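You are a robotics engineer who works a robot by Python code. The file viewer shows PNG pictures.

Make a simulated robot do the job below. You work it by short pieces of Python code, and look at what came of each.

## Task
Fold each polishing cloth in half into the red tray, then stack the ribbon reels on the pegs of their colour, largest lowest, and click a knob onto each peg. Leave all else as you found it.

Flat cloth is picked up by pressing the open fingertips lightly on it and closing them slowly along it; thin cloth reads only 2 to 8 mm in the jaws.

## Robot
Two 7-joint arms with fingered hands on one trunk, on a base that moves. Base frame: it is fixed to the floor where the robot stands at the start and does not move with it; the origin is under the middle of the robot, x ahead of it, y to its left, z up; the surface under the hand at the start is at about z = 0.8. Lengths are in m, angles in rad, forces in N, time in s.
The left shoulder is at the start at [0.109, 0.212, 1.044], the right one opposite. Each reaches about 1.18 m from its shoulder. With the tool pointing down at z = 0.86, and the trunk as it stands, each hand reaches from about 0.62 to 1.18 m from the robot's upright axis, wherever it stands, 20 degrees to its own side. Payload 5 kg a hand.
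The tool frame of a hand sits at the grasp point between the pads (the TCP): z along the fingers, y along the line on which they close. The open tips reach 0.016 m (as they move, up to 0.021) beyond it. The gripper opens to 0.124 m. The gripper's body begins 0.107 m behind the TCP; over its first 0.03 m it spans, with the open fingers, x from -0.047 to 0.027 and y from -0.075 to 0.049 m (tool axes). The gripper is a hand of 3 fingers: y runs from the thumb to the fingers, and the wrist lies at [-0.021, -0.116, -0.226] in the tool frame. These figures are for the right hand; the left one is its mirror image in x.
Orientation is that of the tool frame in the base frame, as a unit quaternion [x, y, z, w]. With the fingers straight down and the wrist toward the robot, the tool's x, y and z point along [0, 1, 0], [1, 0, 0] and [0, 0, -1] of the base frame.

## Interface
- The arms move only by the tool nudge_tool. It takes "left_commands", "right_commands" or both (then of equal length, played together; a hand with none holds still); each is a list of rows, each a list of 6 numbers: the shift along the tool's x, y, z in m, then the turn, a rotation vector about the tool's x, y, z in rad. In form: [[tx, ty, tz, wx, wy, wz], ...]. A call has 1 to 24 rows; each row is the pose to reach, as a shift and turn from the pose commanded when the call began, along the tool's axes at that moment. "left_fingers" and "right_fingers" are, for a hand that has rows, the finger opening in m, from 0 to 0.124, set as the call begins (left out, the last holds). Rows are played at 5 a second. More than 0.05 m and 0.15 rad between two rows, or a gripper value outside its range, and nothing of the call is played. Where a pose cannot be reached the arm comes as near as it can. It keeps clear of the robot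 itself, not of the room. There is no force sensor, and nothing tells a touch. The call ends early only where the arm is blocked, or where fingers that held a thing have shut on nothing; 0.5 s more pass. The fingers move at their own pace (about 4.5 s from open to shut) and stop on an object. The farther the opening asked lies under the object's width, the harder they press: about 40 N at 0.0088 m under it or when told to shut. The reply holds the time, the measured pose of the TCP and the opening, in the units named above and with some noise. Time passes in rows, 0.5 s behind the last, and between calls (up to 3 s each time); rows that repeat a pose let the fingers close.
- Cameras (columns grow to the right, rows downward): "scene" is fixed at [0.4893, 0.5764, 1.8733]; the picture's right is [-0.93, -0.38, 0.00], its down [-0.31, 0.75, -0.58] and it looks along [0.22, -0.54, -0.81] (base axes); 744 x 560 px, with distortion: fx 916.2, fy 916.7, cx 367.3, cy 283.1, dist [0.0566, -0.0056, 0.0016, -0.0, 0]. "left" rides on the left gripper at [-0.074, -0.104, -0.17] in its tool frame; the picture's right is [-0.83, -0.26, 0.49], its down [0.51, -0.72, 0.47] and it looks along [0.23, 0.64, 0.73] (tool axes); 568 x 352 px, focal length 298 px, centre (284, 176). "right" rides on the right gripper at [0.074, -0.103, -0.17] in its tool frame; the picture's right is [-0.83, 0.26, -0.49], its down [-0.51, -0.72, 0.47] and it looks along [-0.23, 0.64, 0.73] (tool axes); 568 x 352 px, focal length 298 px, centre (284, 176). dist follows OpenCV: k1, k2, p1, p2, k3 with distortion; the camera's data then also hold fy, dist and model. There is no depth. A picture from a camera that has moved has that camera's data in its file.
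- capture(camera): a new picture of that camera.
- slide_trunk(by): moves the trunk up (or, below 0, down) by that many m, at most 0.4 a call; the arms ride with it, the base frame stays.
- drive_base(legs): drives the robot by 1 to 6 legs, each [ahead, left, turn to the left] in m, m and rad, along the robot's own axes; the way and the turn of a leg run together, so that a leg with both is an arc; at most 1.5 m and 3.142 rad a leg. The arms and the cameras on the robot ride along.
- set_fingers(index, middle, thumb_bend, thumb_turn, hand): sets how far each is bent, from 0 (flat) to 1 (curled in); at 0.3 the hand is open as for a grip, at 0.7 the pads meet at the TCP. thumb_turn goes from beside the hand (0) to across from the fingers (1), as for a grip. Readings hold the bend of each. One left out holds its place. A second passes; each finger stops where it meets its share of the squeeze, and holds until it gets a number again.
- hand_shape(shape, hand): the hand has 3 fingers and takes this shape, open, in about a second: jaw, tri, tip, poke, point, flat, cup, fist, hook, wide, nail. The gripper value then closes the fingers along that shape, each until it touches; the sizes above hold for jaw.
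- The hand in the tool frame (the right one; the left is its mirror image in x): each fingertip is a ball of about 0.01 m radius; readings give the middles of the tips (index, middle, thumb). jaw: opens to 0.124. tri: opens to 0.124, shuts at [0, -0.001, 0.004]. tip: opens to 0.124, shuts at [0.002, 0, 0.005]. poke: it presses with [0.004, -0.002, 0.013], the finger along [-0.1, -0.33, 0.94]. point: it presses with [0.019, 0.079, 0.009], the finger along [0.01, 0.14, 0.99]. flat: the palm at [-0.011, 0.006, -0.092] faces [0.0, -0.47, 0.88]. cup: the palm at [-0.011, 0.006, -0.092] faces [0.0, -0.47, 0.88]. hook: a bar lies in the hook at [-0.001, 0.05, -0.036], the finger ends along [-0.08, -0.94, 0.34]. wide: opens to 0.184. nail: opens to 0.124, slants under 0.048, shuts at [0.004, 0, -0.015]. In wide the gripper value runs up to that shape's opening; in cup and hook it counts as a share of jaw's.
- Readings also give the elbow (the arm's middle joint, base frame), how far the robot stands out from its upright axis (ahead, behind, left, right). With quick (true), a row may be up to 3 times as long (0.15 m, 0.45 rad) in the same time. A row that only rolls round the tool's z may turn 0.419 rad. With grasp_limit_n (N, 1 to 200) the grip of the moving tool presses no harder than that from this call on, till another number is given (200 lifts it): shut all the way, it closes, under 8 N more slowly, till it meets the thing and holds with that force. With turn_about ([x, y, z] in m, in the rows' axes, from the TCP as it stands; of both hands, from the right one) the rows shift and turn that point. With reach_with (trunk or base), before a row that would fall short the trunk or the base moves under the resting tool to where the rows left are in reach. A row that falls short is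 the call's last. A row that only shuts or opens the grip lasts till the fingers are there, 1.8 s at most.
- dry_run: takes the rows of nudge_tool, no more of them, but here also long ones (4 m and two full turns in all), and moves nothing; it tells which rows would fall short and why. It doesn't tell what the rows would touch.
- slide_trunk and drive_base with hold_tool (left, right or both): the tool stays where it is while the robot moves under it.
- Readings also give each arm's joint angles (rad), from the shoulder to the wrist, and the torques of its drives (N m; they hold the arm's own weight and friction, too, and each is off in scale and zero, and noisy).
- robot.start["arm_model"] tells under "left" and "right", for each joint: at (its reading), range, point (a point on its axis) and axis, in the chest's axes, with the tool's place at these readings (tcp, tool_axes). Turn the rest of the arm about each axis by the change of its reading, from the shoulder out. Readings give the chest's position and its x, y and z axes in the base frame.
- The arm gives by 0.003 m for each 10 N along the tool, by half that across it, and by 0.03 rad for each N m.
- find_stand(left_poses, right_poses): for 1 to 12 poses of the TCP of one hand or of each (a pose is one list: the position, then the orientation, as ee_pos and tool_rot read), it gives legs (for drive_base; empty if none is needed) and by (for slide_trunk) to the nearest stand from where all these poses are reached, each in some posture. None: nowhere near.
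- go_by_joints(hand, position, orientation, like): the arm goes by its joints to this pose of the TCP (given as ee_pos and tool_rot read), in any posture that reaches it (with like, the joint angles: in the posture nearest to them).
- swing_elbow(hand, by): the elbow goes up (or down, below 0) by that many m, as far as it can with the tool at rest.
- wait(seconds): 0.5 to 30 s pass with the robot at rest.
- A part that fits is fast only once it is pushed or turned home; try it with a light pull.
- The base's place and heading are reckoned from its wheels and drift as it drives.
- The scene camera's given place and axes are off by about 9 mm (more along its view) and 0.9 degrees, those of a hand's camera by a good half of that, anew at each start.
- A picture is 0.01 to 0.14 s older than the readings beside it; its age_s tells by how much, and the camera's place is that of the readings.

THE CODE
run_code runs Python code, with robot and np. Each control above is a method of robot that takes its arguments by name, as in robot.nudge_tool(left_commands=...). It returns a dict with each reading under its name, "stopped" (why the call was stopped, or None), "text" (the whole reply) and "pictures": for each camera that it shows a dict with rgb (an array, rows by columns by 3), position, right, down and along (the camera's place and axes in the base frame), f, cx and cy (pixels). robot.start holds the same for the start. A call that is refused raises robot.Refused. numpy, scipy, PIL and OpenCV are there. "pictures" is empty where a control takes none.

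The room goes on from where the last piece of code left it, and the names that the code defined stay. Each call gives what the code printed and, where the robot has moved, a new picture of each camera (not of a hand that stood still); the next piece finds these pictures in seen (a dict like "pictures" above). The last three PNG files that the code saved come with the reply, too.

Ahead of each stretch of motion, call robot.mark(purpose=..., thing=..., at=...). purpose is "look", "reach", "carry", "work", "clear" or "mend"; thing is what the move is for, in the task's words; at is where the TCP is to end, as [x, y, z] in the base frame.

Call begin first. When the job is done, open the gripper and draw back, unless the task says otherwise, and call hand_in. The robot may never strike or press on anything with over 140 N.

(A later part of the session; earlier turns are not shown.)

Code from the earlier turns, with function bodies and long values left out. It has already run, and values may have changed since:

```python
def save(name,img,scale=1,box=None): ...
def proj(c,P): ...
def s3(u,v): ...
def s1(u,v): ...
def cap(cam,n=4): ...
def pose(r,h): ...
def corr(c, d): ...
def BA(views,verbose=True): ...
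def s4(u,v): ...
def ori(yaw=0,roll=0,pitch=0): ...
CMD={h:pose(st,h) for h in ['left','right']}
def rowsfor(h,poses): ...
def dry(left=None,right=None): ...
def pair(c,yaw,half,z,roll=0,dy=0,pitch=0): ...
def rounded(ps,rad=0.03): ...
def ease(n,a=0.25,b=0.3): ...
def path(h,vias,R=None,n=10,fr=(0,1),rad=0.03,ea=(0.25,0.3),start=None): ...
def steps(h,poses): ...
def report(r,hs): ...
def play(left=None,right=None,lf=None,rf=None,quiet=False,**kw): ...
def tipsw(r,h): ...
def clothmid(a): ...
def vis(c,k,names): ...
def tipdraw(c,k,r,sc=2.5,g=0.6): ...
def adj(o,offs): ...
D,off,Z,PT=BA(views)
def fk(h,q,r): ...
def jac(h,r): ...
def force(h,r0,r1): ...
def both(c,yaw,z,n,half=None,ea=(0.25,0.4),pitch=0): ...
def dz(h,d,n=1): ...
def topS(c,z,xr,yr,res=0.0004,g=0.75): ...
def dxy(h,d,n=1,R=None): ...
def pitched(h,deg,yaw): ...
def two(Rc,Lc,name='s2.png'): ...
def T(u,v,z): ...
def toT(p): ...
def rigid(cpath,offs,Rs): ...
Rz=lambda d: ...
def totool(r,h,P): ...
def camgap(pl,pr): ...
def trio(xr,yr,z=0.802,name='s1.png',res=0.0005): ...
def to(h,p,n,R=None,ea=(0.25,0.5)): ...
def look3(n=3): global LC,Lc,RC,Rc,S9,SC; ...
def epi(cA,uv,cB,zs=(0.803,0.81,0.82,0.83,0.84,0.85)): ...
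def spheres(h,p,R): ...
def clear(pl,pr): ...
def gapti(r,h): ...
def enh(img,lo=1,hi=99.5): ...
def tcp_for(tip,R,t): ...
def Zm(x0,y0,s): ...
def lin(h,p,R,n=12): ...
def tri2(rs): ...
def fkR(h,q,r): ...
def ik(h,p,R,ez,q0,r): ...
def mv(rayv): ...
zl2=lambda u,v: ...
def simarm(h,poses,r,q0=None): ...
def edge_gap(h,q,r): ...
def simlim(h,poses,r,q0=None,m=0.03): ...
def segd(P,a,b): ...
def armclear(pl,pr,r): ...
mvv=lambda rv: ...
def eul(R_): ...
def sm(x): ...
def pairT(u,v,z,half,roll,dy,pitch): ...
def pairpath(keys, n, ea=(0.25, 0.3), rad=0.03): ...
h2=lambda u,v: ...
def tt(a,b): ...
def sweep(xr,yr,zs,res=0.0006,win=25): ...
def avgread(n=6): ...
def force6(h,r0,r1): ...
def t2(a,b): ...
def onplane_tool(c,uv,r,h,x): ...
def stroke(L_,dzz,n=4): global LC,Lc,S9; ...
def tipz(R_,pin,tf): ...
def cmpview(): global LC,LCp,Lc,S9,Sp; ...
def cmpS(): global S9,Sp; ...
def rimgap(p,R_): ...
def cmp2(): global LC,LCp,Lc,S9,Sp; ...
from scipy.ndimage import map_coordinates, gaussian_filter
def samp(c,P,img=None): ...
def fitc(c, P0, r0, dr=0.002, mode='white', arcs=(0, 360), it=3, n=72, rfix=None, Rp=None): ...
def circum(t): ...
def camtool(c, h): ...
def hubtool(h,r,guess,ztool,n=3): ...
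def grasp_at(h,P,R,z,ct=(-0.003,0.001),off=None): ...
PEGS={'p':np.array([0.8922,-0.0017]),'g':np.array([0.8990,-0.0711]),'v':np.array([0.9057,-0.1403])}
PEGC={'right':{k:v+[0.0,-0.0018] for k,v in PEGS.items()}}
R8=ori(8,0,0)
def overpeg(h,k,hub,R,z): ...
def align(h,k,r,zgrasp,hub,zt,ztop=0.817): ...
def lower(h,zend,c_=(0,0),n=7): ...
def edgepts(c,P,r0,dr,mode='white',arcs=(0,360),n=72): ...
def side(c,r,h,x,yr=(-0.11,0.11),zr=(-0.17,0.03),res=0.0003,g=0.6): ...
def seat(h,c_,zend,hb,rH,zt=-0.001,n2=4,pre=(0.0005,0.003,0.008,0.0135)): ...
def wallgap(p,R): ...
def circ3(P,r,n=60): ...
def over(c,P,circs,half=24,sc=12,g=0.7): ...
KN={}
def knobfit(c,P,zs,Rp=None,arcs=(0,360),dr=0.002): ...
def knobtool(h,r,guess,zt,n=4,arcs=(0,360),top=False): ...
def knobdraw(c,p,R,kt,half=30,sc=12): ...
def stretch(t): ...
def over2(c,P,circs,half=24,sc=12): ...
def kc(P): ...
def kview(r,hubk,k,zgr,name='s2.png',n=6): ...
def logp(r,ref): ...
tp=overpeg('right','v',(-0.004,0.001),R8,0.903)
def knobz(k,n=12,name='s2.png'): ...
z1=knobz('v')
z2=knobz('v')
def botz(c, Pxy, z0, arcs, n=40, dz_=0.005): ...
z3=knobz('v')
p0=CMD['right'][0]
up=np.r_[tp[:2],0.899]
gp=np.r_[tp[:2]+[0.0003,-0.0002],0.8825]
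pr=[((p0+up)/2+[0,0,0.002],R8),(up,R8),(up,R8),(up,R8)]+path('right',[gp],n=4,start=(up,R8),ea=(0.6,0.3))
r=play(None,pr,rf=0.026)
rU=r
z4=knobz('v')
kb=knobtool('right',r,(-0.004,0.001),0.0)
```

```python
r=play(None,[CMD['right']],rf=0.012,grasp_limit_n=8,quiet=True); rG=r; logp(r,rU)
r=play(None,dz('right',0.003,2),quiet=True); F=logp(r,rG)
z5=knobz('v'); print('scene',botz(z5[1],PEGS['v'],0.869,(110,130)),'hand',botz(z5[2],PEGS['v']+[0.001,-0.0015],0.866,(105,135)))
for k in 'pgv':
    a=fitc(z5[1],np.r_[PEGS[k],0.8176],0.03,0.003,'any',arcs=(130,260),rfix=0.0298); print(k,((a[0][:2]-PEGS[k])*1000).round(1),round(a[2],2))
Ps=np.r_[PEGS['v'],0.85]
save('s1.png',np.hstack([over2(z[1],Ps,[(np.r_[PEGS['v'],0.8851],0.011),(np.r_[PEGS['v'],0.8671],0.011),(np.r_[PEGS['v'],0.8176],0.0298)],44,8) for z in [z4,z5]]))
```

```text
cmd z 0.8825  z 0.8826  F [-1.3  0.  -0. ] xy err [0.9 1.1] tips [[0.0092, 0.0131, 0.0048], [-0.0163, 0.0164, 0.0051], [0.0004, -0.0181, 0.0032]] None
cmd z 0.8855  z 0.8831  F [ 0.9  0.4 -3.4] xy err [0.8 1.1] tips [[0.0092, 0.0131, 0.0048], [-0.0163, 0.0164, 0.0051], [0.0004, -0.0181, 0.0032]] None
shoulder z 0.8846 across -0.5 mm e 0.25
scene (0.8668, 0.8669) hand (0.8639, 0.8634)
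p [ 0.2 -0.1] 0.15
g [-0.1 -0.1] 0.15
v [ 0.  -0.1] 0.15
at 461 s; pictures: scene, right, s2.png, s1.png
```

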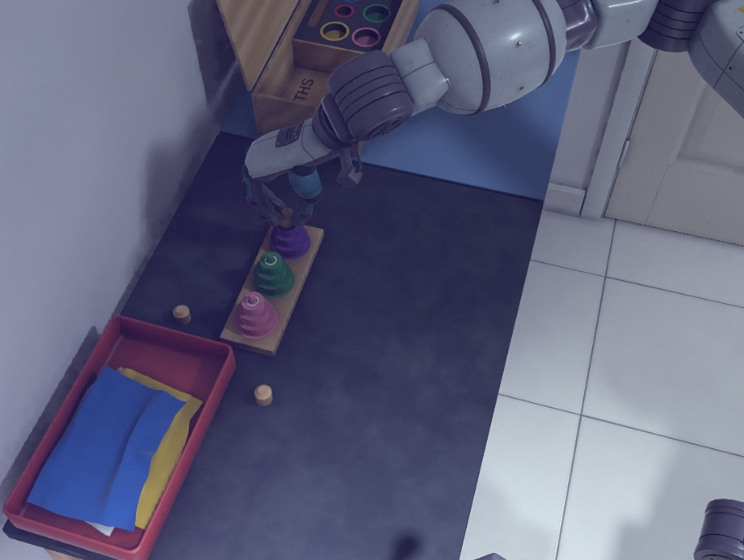

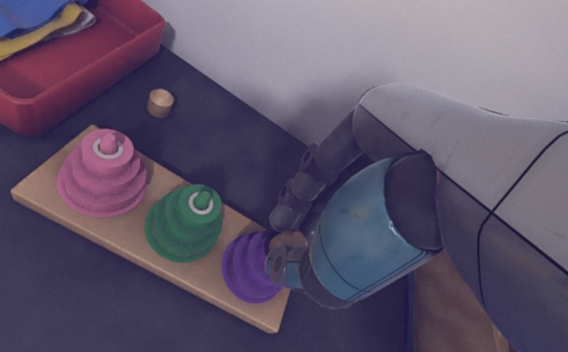

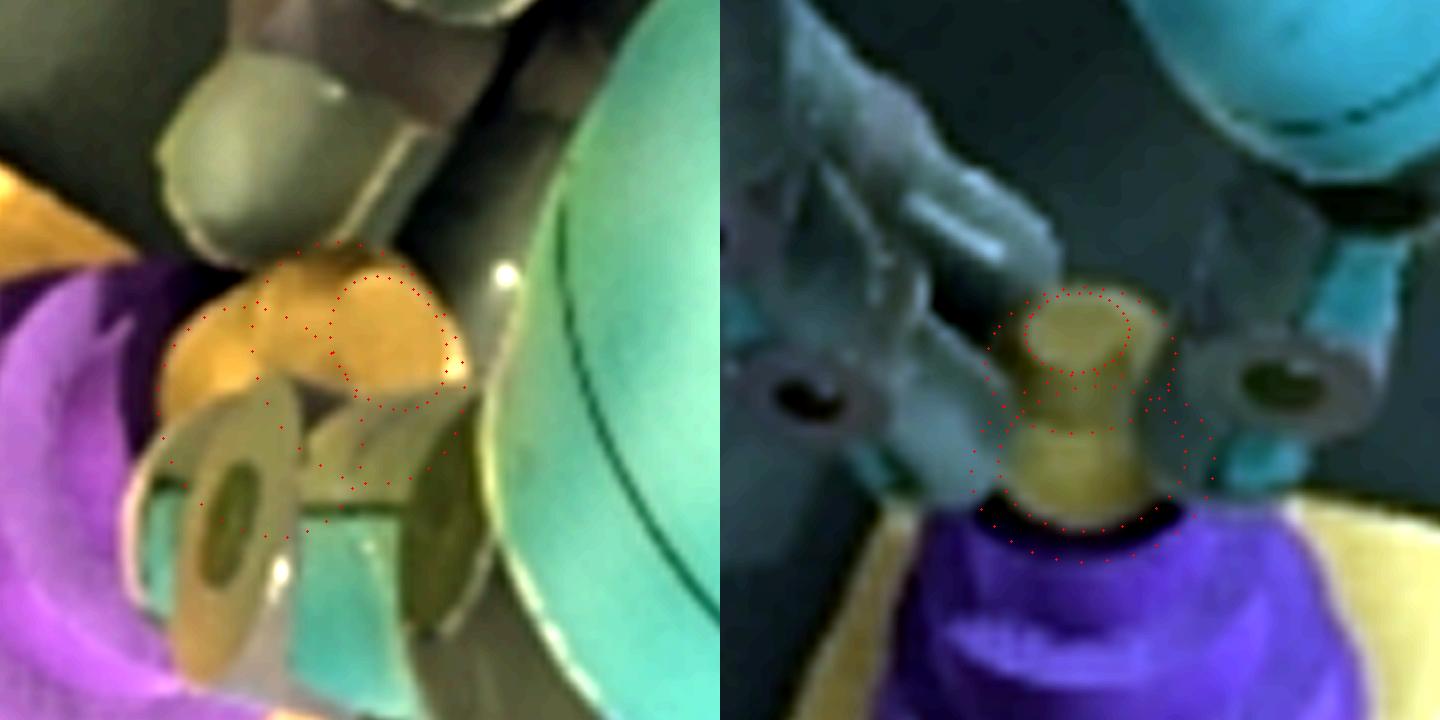

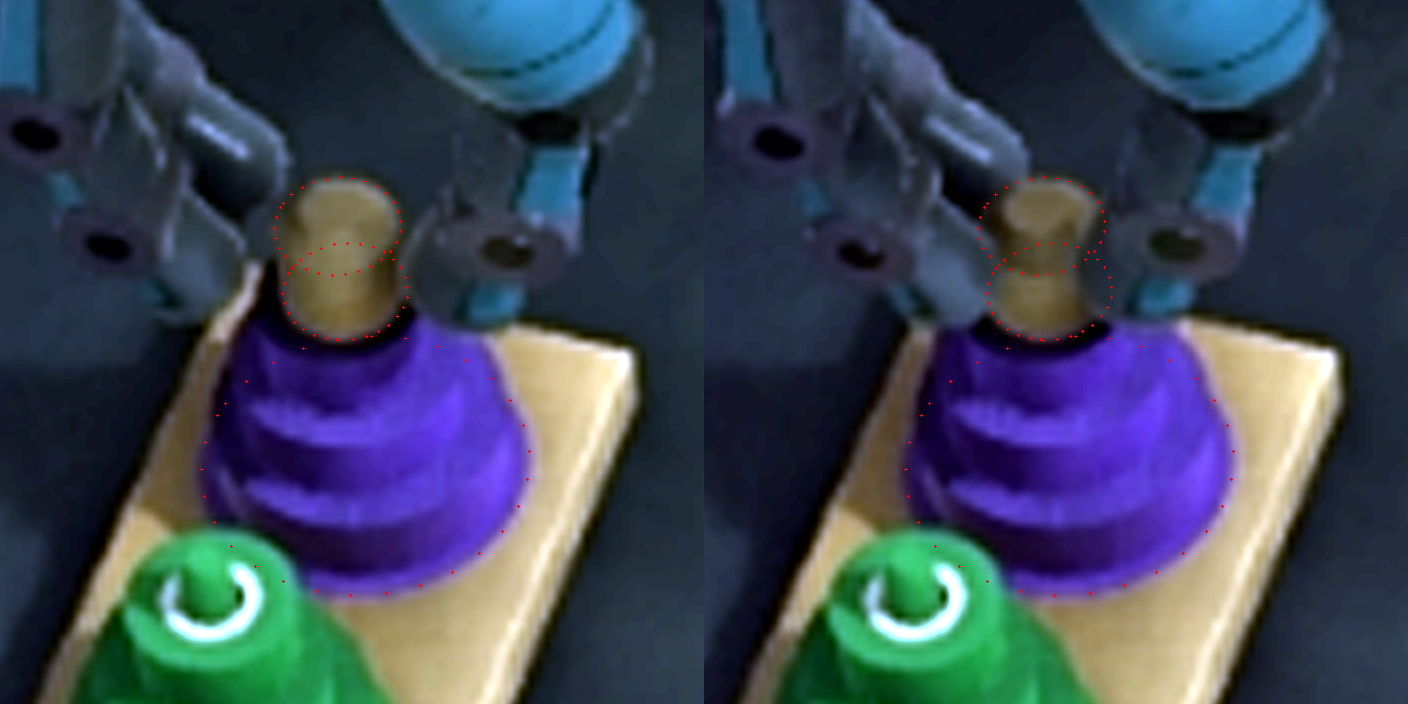

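```python
REF1=z4; REF1g=z5
tg=grasp_at('right',KN['k2'],R8,0.8155,ct=(-0.003,0.001),off=np.array([-0.0003,-0.003,0])); p0=CMD['right'][0]
pr=[(p0-[0,0,0.002],R8)]+path('right',[[p0[0],p0[1],0.915],[tg[0]-0.008,tg[1]-0.016,0.903],tg+[0,0,0.035],tg],R8,n=16,rad=0.025,ea=(0.3,0.4),start=(p0-[0,0,0.002],R8))
print(steps('right',pr)); d=dry(None,pr); print(d); print(np.array([q[0] for q in pr]).round(3))
if d.startswith('every row'):
    robot.mark(purpose='reach',thing='knob',at=list(map(float,tg)))
    r=play(None,pr,rf=0.032)
    kb=knobtool('right',r,(-0.003,0.001),0.0,6); print(kb[:4]); p,R=pose(r,'right'); K0=kb; K0r=r
    save('s2.png',knobdraw(corr(kb[4],D['right']),p,R,kb[0]))
    S_=corr(cap('scene',8),D['scene']); print(botz(S_,PEGS['v'],0.868,(95,150)))
```

```text
(np.float64(0.025628220073647085), 1.933436255706493e-16)
every row is in reach
right fingertips at the last pose, as now bent (base frame): [[1.006, 0.037, 0.811], [1.013, 0.012, 0.81], [0.976, 0.023, 0.812]]
[[ 0.904 -0.139  0.884]
 [ 0.904 -0.139  0.888]
 [ 0.904 -0.139  0.897]
 [ 0.907 -0.133  0.909]
 [ 0.916 -0.117  0.913]
 [ 0.927 -0.096  0.912]
 [ 0.94  -0.074  0.91 ]
 [ 0.952 -0.051  0.908]
 [ 0.964 -0.029  0.906]
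 [ 0.976 -0.007  0.903]
 [ 0.986  0.011  0.889]
 [ 0.99   0.019  0.869]
 [ 0.991  0.022  0.851]
 [ 0.992  0.024  0.836]
 [ 0.992  0.024  0.826]
 [ 0.992  0.024  0.819]
 [ 0.992  0.024  0.816]]
t 464.4 stopped None
right pos [0.9933 0.0255 0.8158] err mm [0.9 1.3 0.3] rot err [0.003 0.    0.002] w 0.0323
   tips [[0.0092, 0.0248, 0.0052], [-0.0166, 0.0259, 0.0054], [0.0004, -0.0271, 0.0031]] bend [0.6, 0.59, 0.6, 1.0] tq [52.12, 2.68, 18.24, -2.5, -0.69, -1.14, 0.28]
(array([-0.0023,  0.0017, -0.    ]), 0.011, np.float64(0.10509373076974908), np.int64(71))
(0.8635, 0.8644)
at 464 s; pictures: scene, right, s2.png
```

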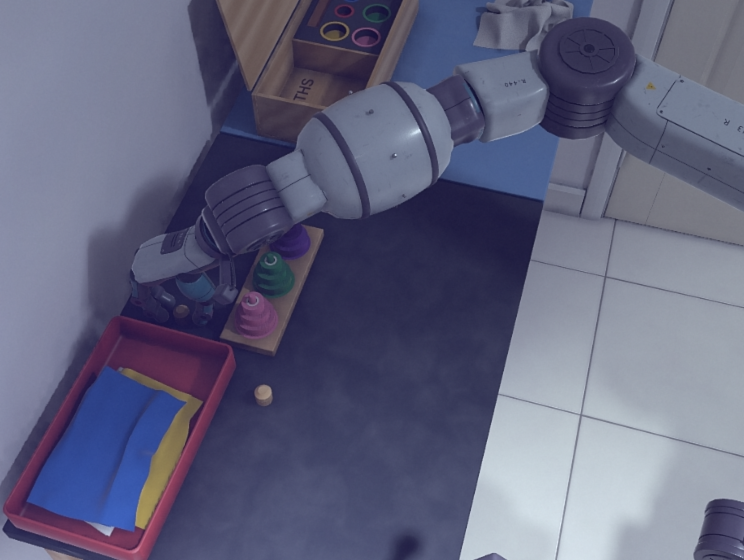

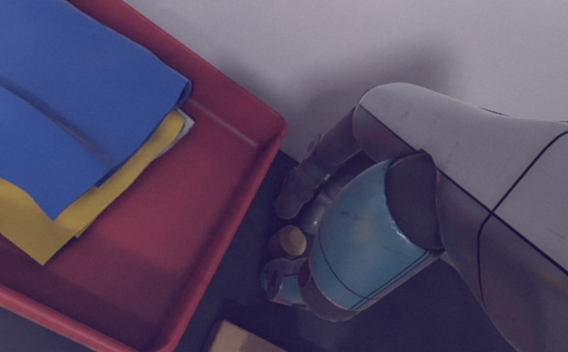

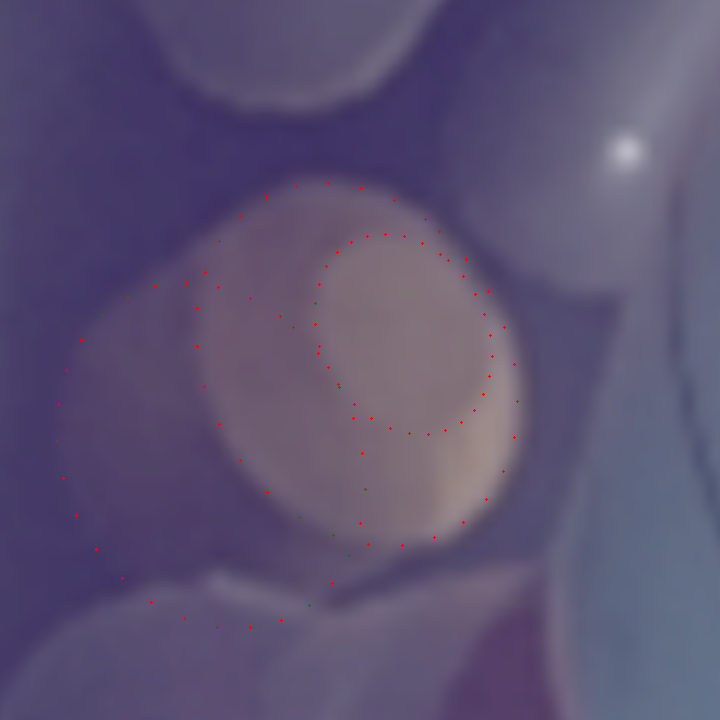

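```python
r=play(None,[CMD['right']],rf=0.009,grasp_limit_n=38); zg=r['right_ee_pos'][2]; cc=circum(r['right_fingertips']); print(cc)
if 0.016<cc[1]<0.0205 and np.linalg.norm(cc[0]-[-0.0045,0.0015])<0.003:
    hub=np.array([-0.004,0.002]); PEGC['right']['g']=PEGS['g']+[0.0002,-0.002]
    tg=overpeg('right','g',hub,R8,0.896); p0=CMD['right'][0]
    pr=path('right',[[p0[0],p0[1],0.91],[tg[0]+0.016,tg[1]+0.015,0.907],tg],R8,n=12,rad=0.035,ea=(0.3,0.45))
    print(steps('right',pr)); print(np.array([q[0] for q in pr]).round(3))
    robot.mark(purpose='carry',thing='knob',at=[float(tg[0]),float(tg[1]),0.885])
    r=play(None,pr); rH=r; print(circum(r['right_fingertips']))
    C,S_=kview(r,hub,'g',zg,n=14); HG=(C,S_,r)
```

```text
t 465.9 stopped None
right pos [0.9934 0.0253 0.8159] err mm [1.  1.1 0.4] rot err [0.003 0.    0.002] w 0.0149
   tips [[0.0089, 0.0149, 0.0041], [-0.0162, 0.0161, 0.0036], [-0.0003, -0.0148, 0.0033]] bend [0.68, 0.66, 0.66, 1.0] tq [52.56, 1.89, 18.28, -2.2, -0.62, -1.04, 0.35]
(array([-0.0043,  0.0027]), np.float64(0.01794496276257001))
(np.float64(0.02763845600452605), 2.7620517938664185e-16)
[[ 0.992  0.024  0.821]
 [ 0.992  0.024  0.834]
 [ 0.992  0.024  0.854]
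 [ 0.992  0.024  0.88 ]
 [ 0.983  0.015  0.904]
 [ 0.964 -0.004  0.909]
 [ 0.944 -0.023  0.908]
 [ 0.927 -0.04   0.907]
 [ 0.914 -0.053  0.905]
 [ 0.905 -0.062  0.901]
 [ 0.899 -0.067  0.898]
 [ 0.897 -0.069  0.896]]
t 468.8 stopped None
right pos [ 0.8981 -0.0687  0.8954] err mm [ 1.4  0.7 -0.6] rot err [ 0.002 -0.001  0.002] w 0.0142
   tips [[0.0089, 0.0149, 0.0041], [-0.0158, 0.0153, 0.0042], [0.0006, -0.016, 0.003]] bend [0.68, 0.66, 0.66, 1.0] tq [45.71, -0.76, 20.83, -3.39, -0.67, -0.88, 0.32]
(array([-0.0037,  0.0017]), np.float64(0.018217556402537406))
at 469 s; pictures: scene, right, s2.png
```

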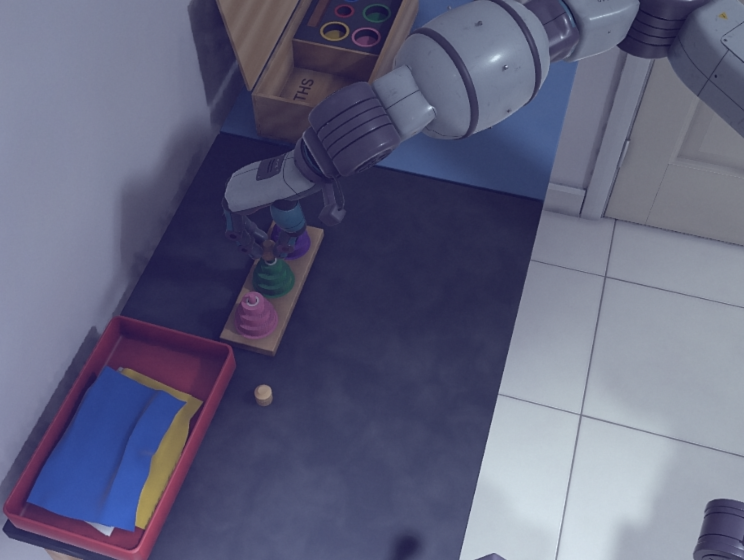

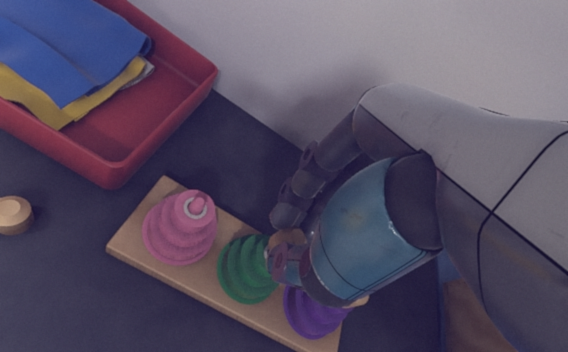

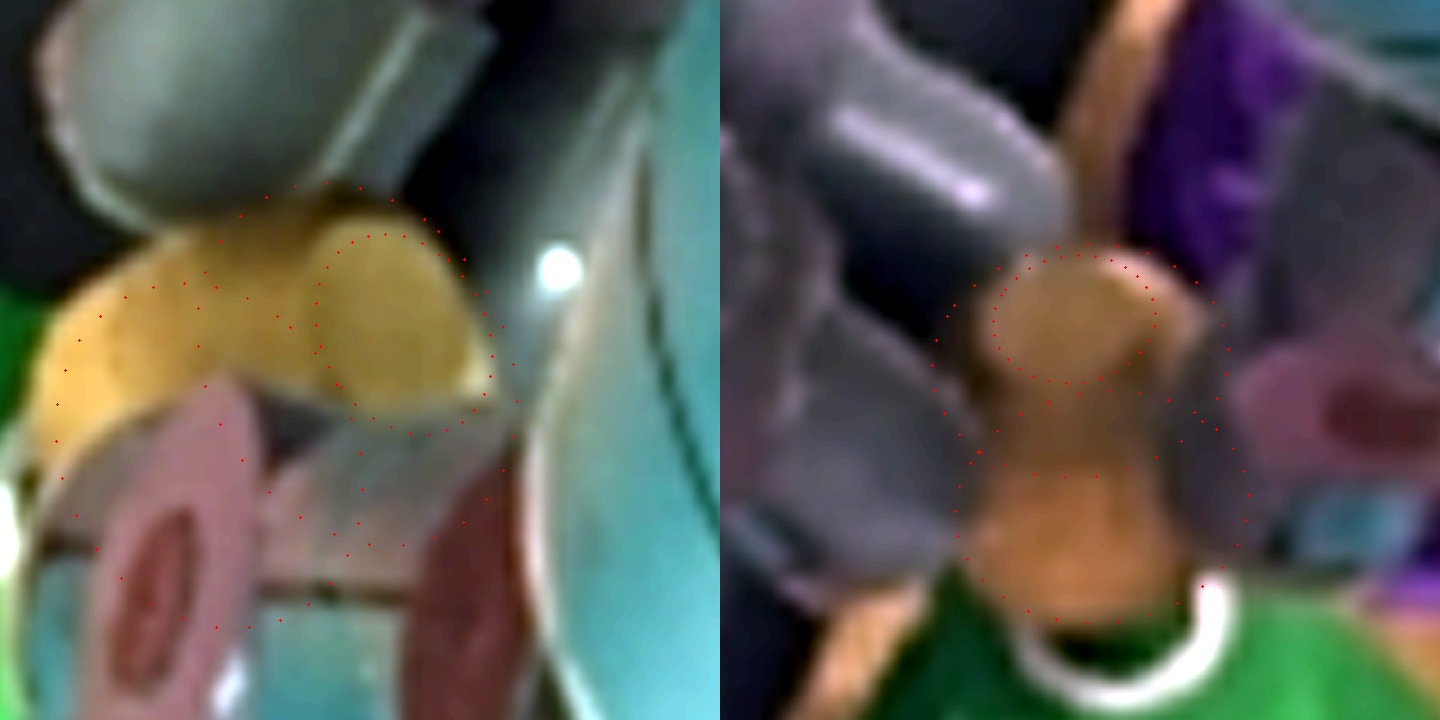

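```python
p0,R0_=CMD['right']; c_=np.array([-0.0008,-0.0011,0]); LOG=[]
robot.mark(purpose='work',thing='knob',at=[float(p0[0]),float(p0[1]),0.881])
r=play(None,[(p0+c_+[0,0,-d],R0_) for d in [0.0012,0.004,0.0075,0.011]],quiet=True); F=logp(r,rH)
C,S_=kview(r,(-0.003,0.0025),'g',zg); print(botz(S_,PEGS['g'],0.871,(110,130),dz_=0.007))
```

```text
cmd z 0.8850  z 0.8844  F [ 0.3 -0.2 -0.1] xy err [1.8 0.9] tips [[0.0085, 0.0149, 0.0037], [-0.0158, 0.0153, 0.0042], [0.0006, -0.016, 0.003]] None
(0.87, 0.8693)
at 470 s; pictures: scene, right, s2.png
```

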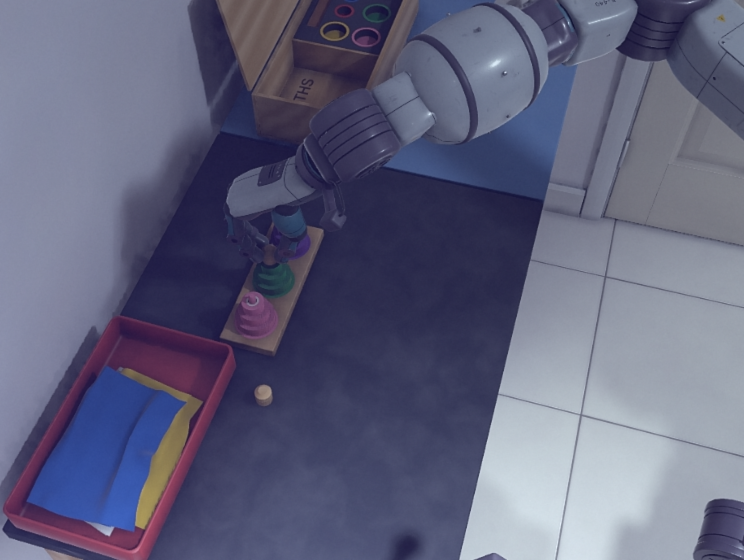

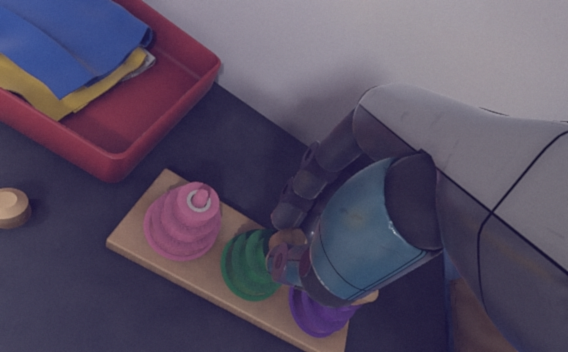

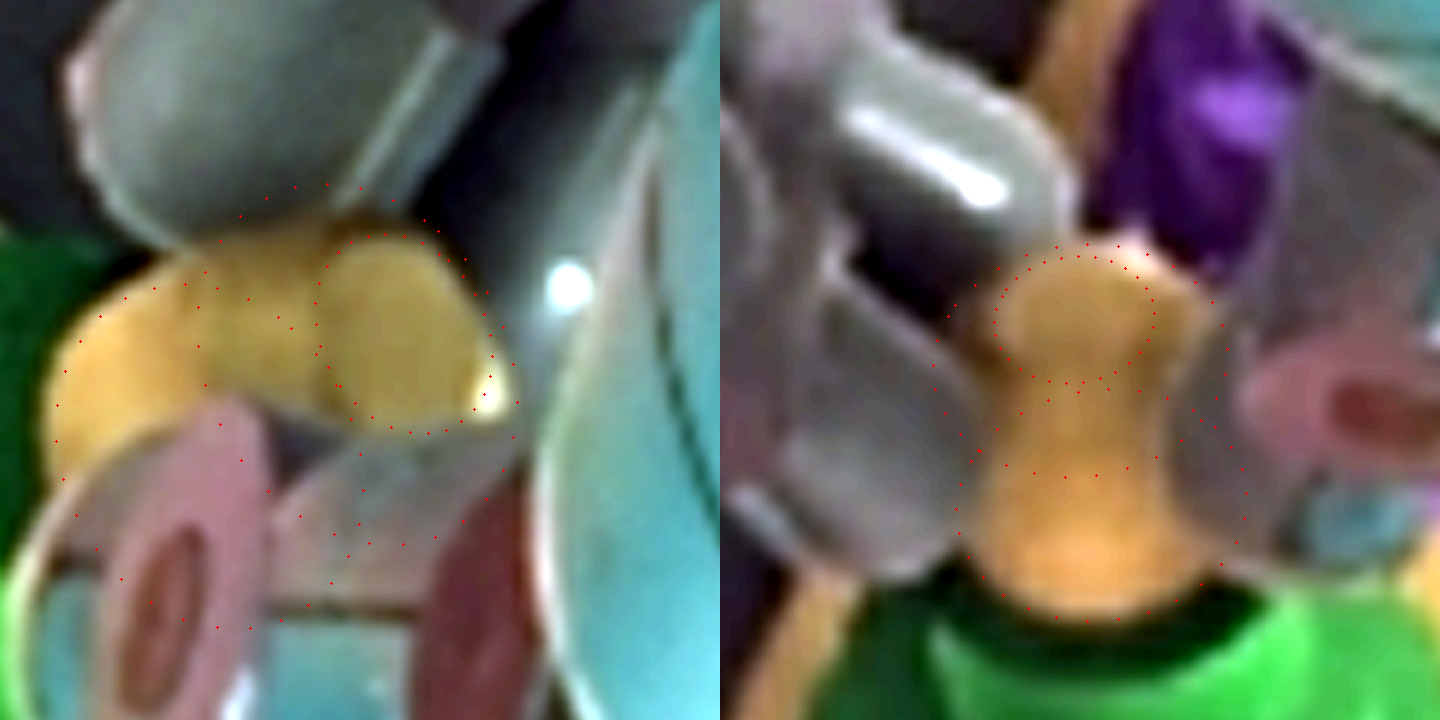

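```python
rI=r
r=play(None,dz('right',-0.012,4),quiet=True); F=logp(r,rH)
C,S_=kview(r,(-0.003,0.0025),'g',zg,n=12); print(botz(S_,PEGS['g'],0.868,(110,130)),botz(C,PEGS['g']+[0.001,-0.001],0.865,(105,135)))
```

```text
cmd z 0.8730  z 0.8809  F [ 1.5  0.7 14.6] xy err [1.5 1.3] tips [[0.0091, 0.0139, 0.004], [-0.0165, 0.0147, 0.0039], [0.0013, -0.0149, 0.003]] None
(0.8675, 0.8673) (0.8637, 0.8637)
at 471 s; pictures: scene, right, s2.png
```

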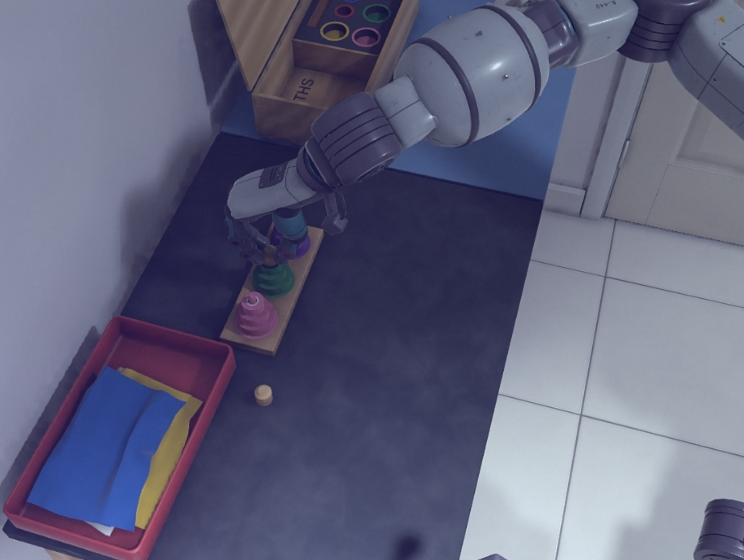

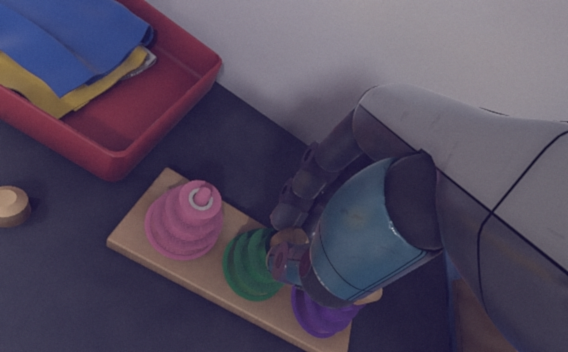

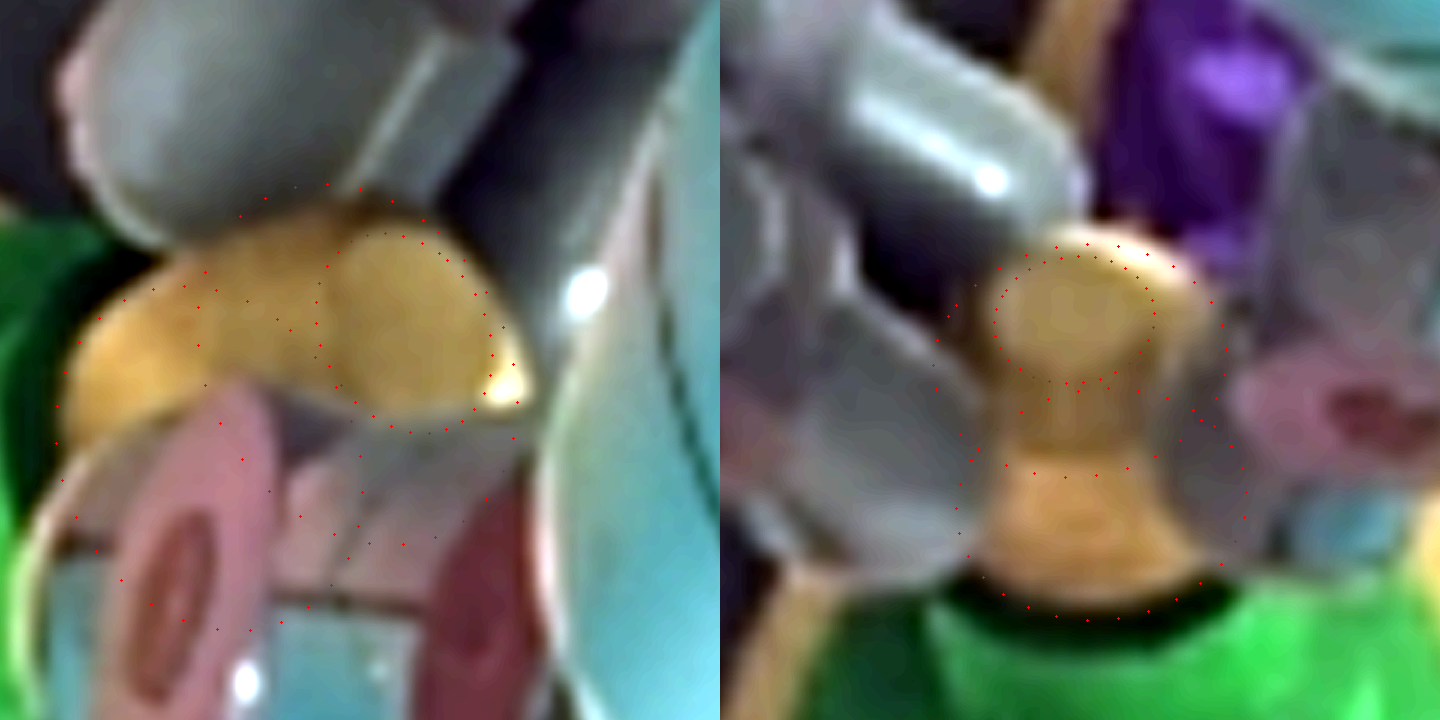

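```python
r=play(None,to('right',CMD['right'][0]*[1,1,0]+[0,0,0.8845],3,ea=(0.1,0.6)),quiet=True); F=logp(r,rH)
C,S_=kview(r,(-0.003,0.0025),'g',zg,n=12); print(botz(S_,PEGS['g'],0.868,(110,130)),botz(C,PEGS['g']+[0.001,-0.001],0.865,(105,135)))
for k in 'pgv':
    a=fitc(S_,np.r_[PEGS[k],0.8176],0.03,0.003,'any',arcs=(130,260),rfix=0.0298); print(k,((a[0][:2]-PEGS[k])*1000).round(1),round(a[2],2))
```

```text
cmd z 0.8845  z 0.8817  F [-1.4  2.9 -5.3] xy err [1.8 1.3] tips [[0.0091, 0.0139, 0.004], [-0.0165, 0.0147, 0.0039], [0.0001, -0.0157, 0.0013]] None
(0.8675, 0.8672) (0.864, 0.8643)
p [ 0.2 -0.2] 0.16
g [-0.1 -0.1] 0.14
v [-0.  0.] 0.15
at 472 s; pictures: scene, s2.png
```

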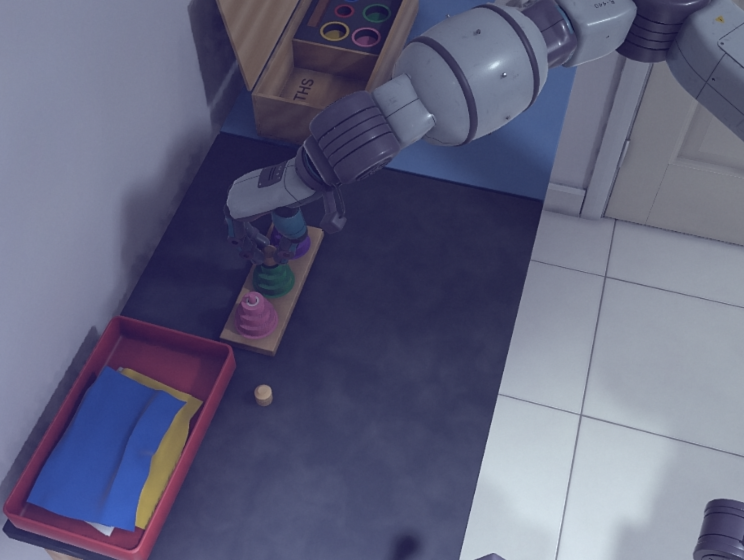

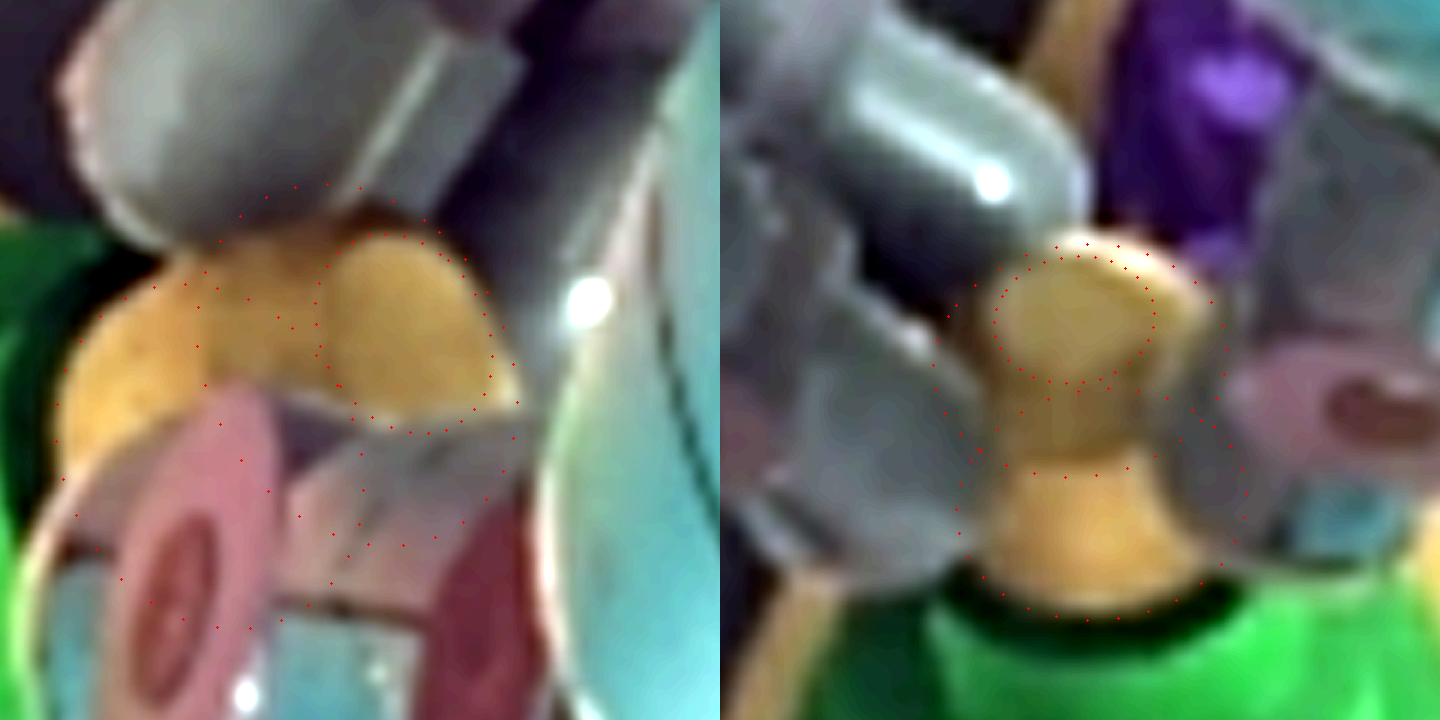

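```python
Rk=ori(-56,0,0); tg=grasp_at('right',KN['k3'],Rk,0.8165,ct=(-0.003,0.0012),off=np.array([0.0015,-0.0005,0])); p0=CMD['right'][0]; ps=p0-[0,0,0.0028]
pr=[(ps,R8)]*2+path('right',[[p0[0],p0[1],0.917],[tg[0]+0.003,tg[1]-0.016,0.905],tg+[0,0,0.04],tg],Rk,n=17,fr=(0.1,0.8),rad=0.025,ea=(0.3,0.4),start=(ps,R8))
print(steps('right',pr),clear([CMD['left']]*len(pr),pr)); d=dry(None,pr); print(d); print(np.array([np.r_[q[0],q[0]+q[1]@[0.008,0.026,0.005]] for q in pr]).round(3))
if d.startswith('every row') and steps('right',pr)[1]<0.15:
    robot.mark(purpose='reach',thing='knob',at=list(map(float,tg)))
    r=play(None,pr,rf=0.031)
    kb=knobtool('right',r,(-0.003,0.001),0.0,6); print(kb[:4]); p,R=pose(r,'right'); K0=kb; K0r=r
    save('s2.png',knobdraw(corr(kb[4],D['right']),p,R,kb[0]))
    S_=corr(cap('scene',8),D['scene']); print(botz(S_,PEGS['v'],0.868,(95,150)),botz(S_,PEGS['g'],0.868,(95,150)))
```

```text
(np.float64(0.023940507177753065), 0.140329816452963) (np.float64(0.189), 18, 7, 2)
every row is in reach
right fingertips at the last pose, as now bent (base frame): [[0.854, 0.092, 0.812], [0.834, 0.077, 0.812], [0.83, 0.112, 0.814]]
[[ 0.896 -0.071  0.882  0.92  -0.059  0.877]
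 [ 0.896 -0.071  0.882  0.92  -0.059  0.877]
 [ 0.896 -0.071  0.885  0.92  -0.059  0.88 ]
 [ 0.896 -0.07   0.893  0.92  -0.059  0.888]
 [ 0.895 -0.068  0.906  0.92  -0.056  0.901]
 [ 0.89  -0.055  0.915  0.916 -0.046  0.91 ]
 [ 0.883 -0.035  0.914  0.91  -0.029  0.909]
 [ 0.875 -0.013  0.912  0.902 -0.011  0.907]
 [ 0.867  0.009  0.911  0.894  0.008  0.906]
 [ 0.859  0.032  0.909  0.886  0.027  0.904]
 [ 0.851  0.054  0.907  0.877  0.046  0.902]
 [ 0.843  0.076  0.901  0.868  0.064  0.896]
 [ 0.84   0.089  0.883  0.862  0.073  0.878]
 [ 0.839  0.094  0.864  0.86   0.077  0.859]
 [ 0.838  0.097  0.848  0.859  0.079  0.843]
 [ 0.838  0.097  0.835  0.859  0.08   0.83 ]
 [ 0.838  0.097  0.825  0.859  0.08   0.82 ]
 [ 0.838  0.097  0.819  0.859  0.08   0.814]
 [ 0.838  0.097  0.816  0.859  0.08   0.812]]
t 476.5 stopped None
right pos [0.8391 0.0981 0.8163] err mm [ 1.   0.7 -0.2] rot err [-0.001 -0.002  0.003] w 0.0297
   tips [[0.0094, 0.025, 0.0045], [-0.0161, 0.0259, 0.0052], [-0.0006, -0.0269, 0.0048]] bend [0.6, 0.6, 0.6, 1.0] tq [48.59, 4.14, 17.42, -2.82, -1.14, 0.55, 0.35]
(array([-0.0035,  0.0009, -0.    ]), 0.011, np.float64(0.1964485485399627), np.int64(72))
(0.8673, 0.867) (0.8682, 0.8673)
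at 477 s; pictures: scene, right, s2.png
```

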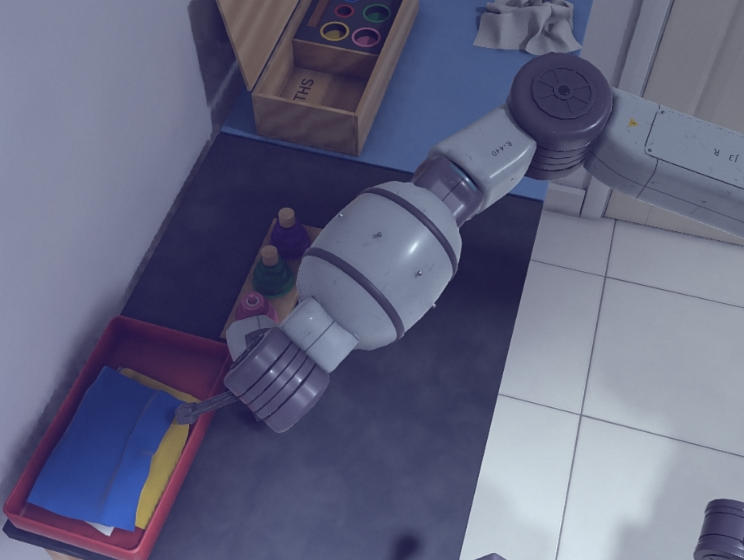

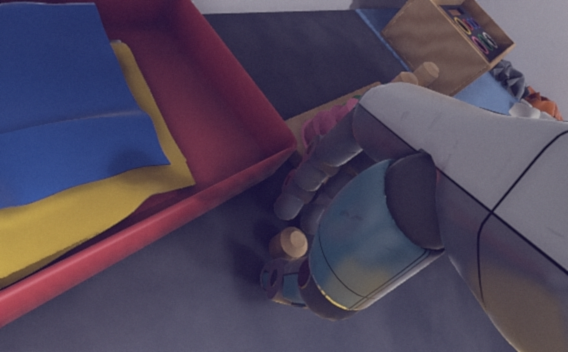

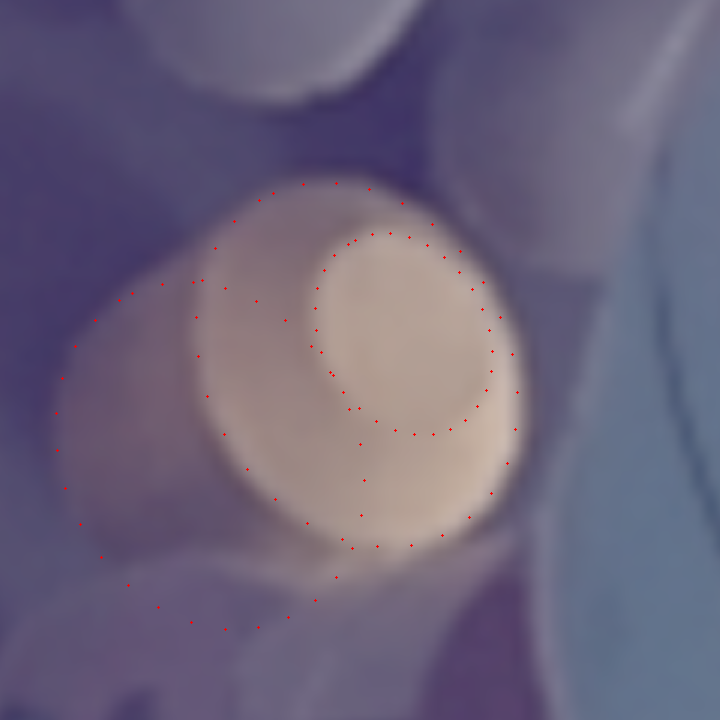

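```python
def shoulder(S_,k):
    best=None
    for zs in np.arange(0.882,0.890,0.001):
        a=fitc(S_,np.r_[PEGS[k],zs],0.011,0.0015,'any',rfix=0.011); d=a[0][:2]-PEGS[k]; sc=np.linalg.norm(d)*1000+2*a[2]
        if best is None or sc<best[0]: best=(sc,zs,d,a[2])
    o=np.array(S_['position']); u=(PEGS[k]-o[:2]); L=np.linalg.norm(u); u/=L; zs=best[1]+best[2]@u*(o[2]-best[1])/L
    return round(float(zs),4),round(float(1000*(u[0]*best[2][1]-u[1]*best[2][0])),1),round(float(best[3]),2)
S_=corr(cap('scene',16),D['scene']); print(shoulder(S_,'v'),shoulder(S_,'g'))
save('s1.png',np.hstack([over2(S_,np.r_[PEGS[k],0.88],kc(np.r_[PEGS[k],0.8851]),20,16) for k in 'vg']))
p0,R0_=CMD['right']
r=play(None,[(p0+R0_@np.array([-0.001,0,0]),R0_)]*3,rf=0.009,grasp_limit_n=38); zg=r['right_ee_pos'][2]-0.001; cc=circum(r['right_fingertips']); print(cc)
if 0.016<cc[1]<0.0205 and np.linalg.norm(cc[0]-[-0.0045,0.0015])<0.003:
    hub=np.array([-0.0033,0.0023]); PEGC['right']['p']=PEGS['p']+[0.0004,-0.002]
    tg=overpeg('right','p',hub,R8,0.896); p0=CMD['right'][0]
    pr=path('right',[[p0[0],p0[1],0.909],[tg[0]-0.009,tg[1]+0.016,0.906],tg],R8,n=15,fr=(0.12,1.0),rad=0.035,ea=(0.25,0.35))
    print(steps('right',pr)); print(np.array([np.r_[q[0],q[0]+q[1]@[0.012,0.028,-0.017]] for q in pr]).round(3))
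    if steps('right',pr)[1]<0.15:
        robot.mark(purpose='carry',thing='knob',at=[float(tg[0]),float(tg[1]),0.885])
        r=play(None,pr); rH=r; print(circum(r['right_fingertips']))
        C,S_=kview(r,hub,'p',zg,n=14); HG=(C,S_,r)
```

```text
(0.8851, 0.5, 0.21) (0.8853, 0.3, 0.15)
t 477.6 stopped None
right pos [0.8382 0.0977 0.8163] err mm [ 0.9  0.9 -0.2] rot err [ 0.001 -0.004  0.003] w 0.0152
   tips [[0.0078, 0.0104, 0.0036], [-0.0157, 0.0188, 0.0057], [0.0017, -0.0116, 0.0015]] bend [0.71, 0.63, 0.65, 1.0] tq [47.89, 3.62, 17.33, -3.09, -1.08, 0.65, 0.36]
(array([-0.0081,  0.003 ]), np.float64(0.017560241485969214))
at 478 s; pictures: scene, right, s1.png
```

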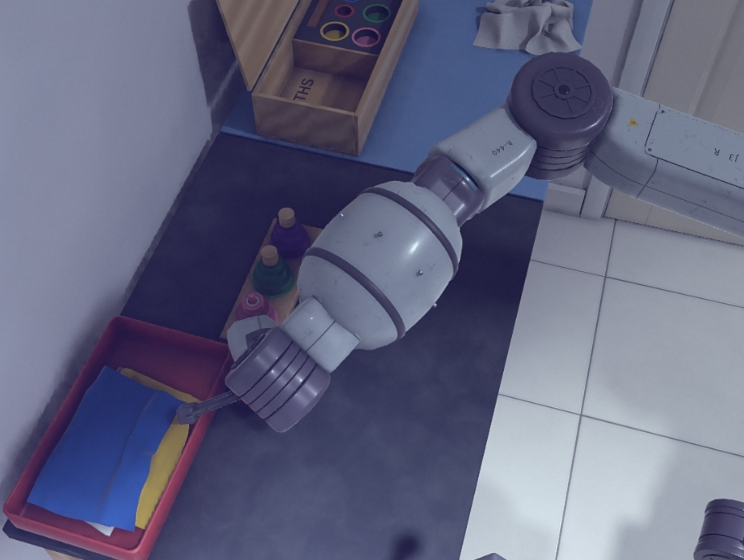

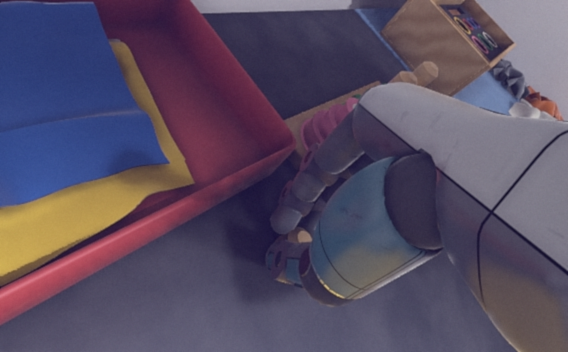

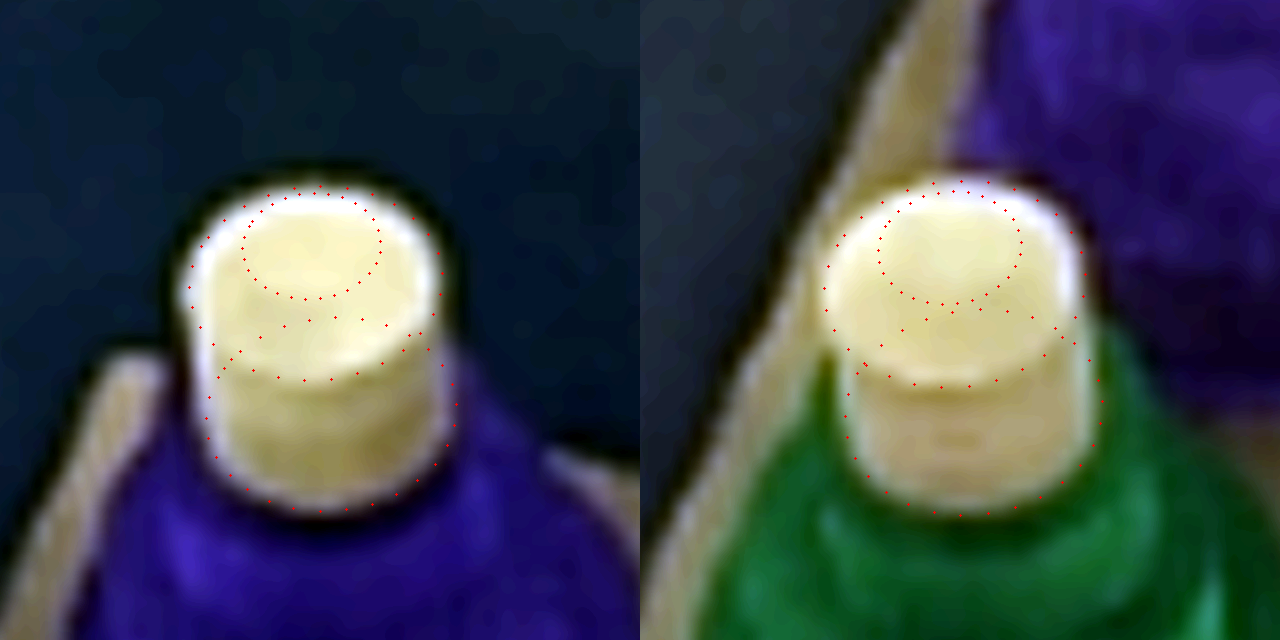

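```python
C=corr(cap('right',14),D['right']); p,R=pose(r,'right'); Lc=cap('left',14); LC=corr(Lc,D['left'])
Pk=p+R@np.array([-0.0075,0.003,0.0])
save('s2.png',np.hstack([over2(C,Pk,kc(Pk),30,12),over2(LC,Pk,kc(Pk+[0,0,0.0]),30,12)]))
print(proj(LC,Pk))
```

```text
[530.7207  12.8804]
at 478 s; pictures: s2.png
```

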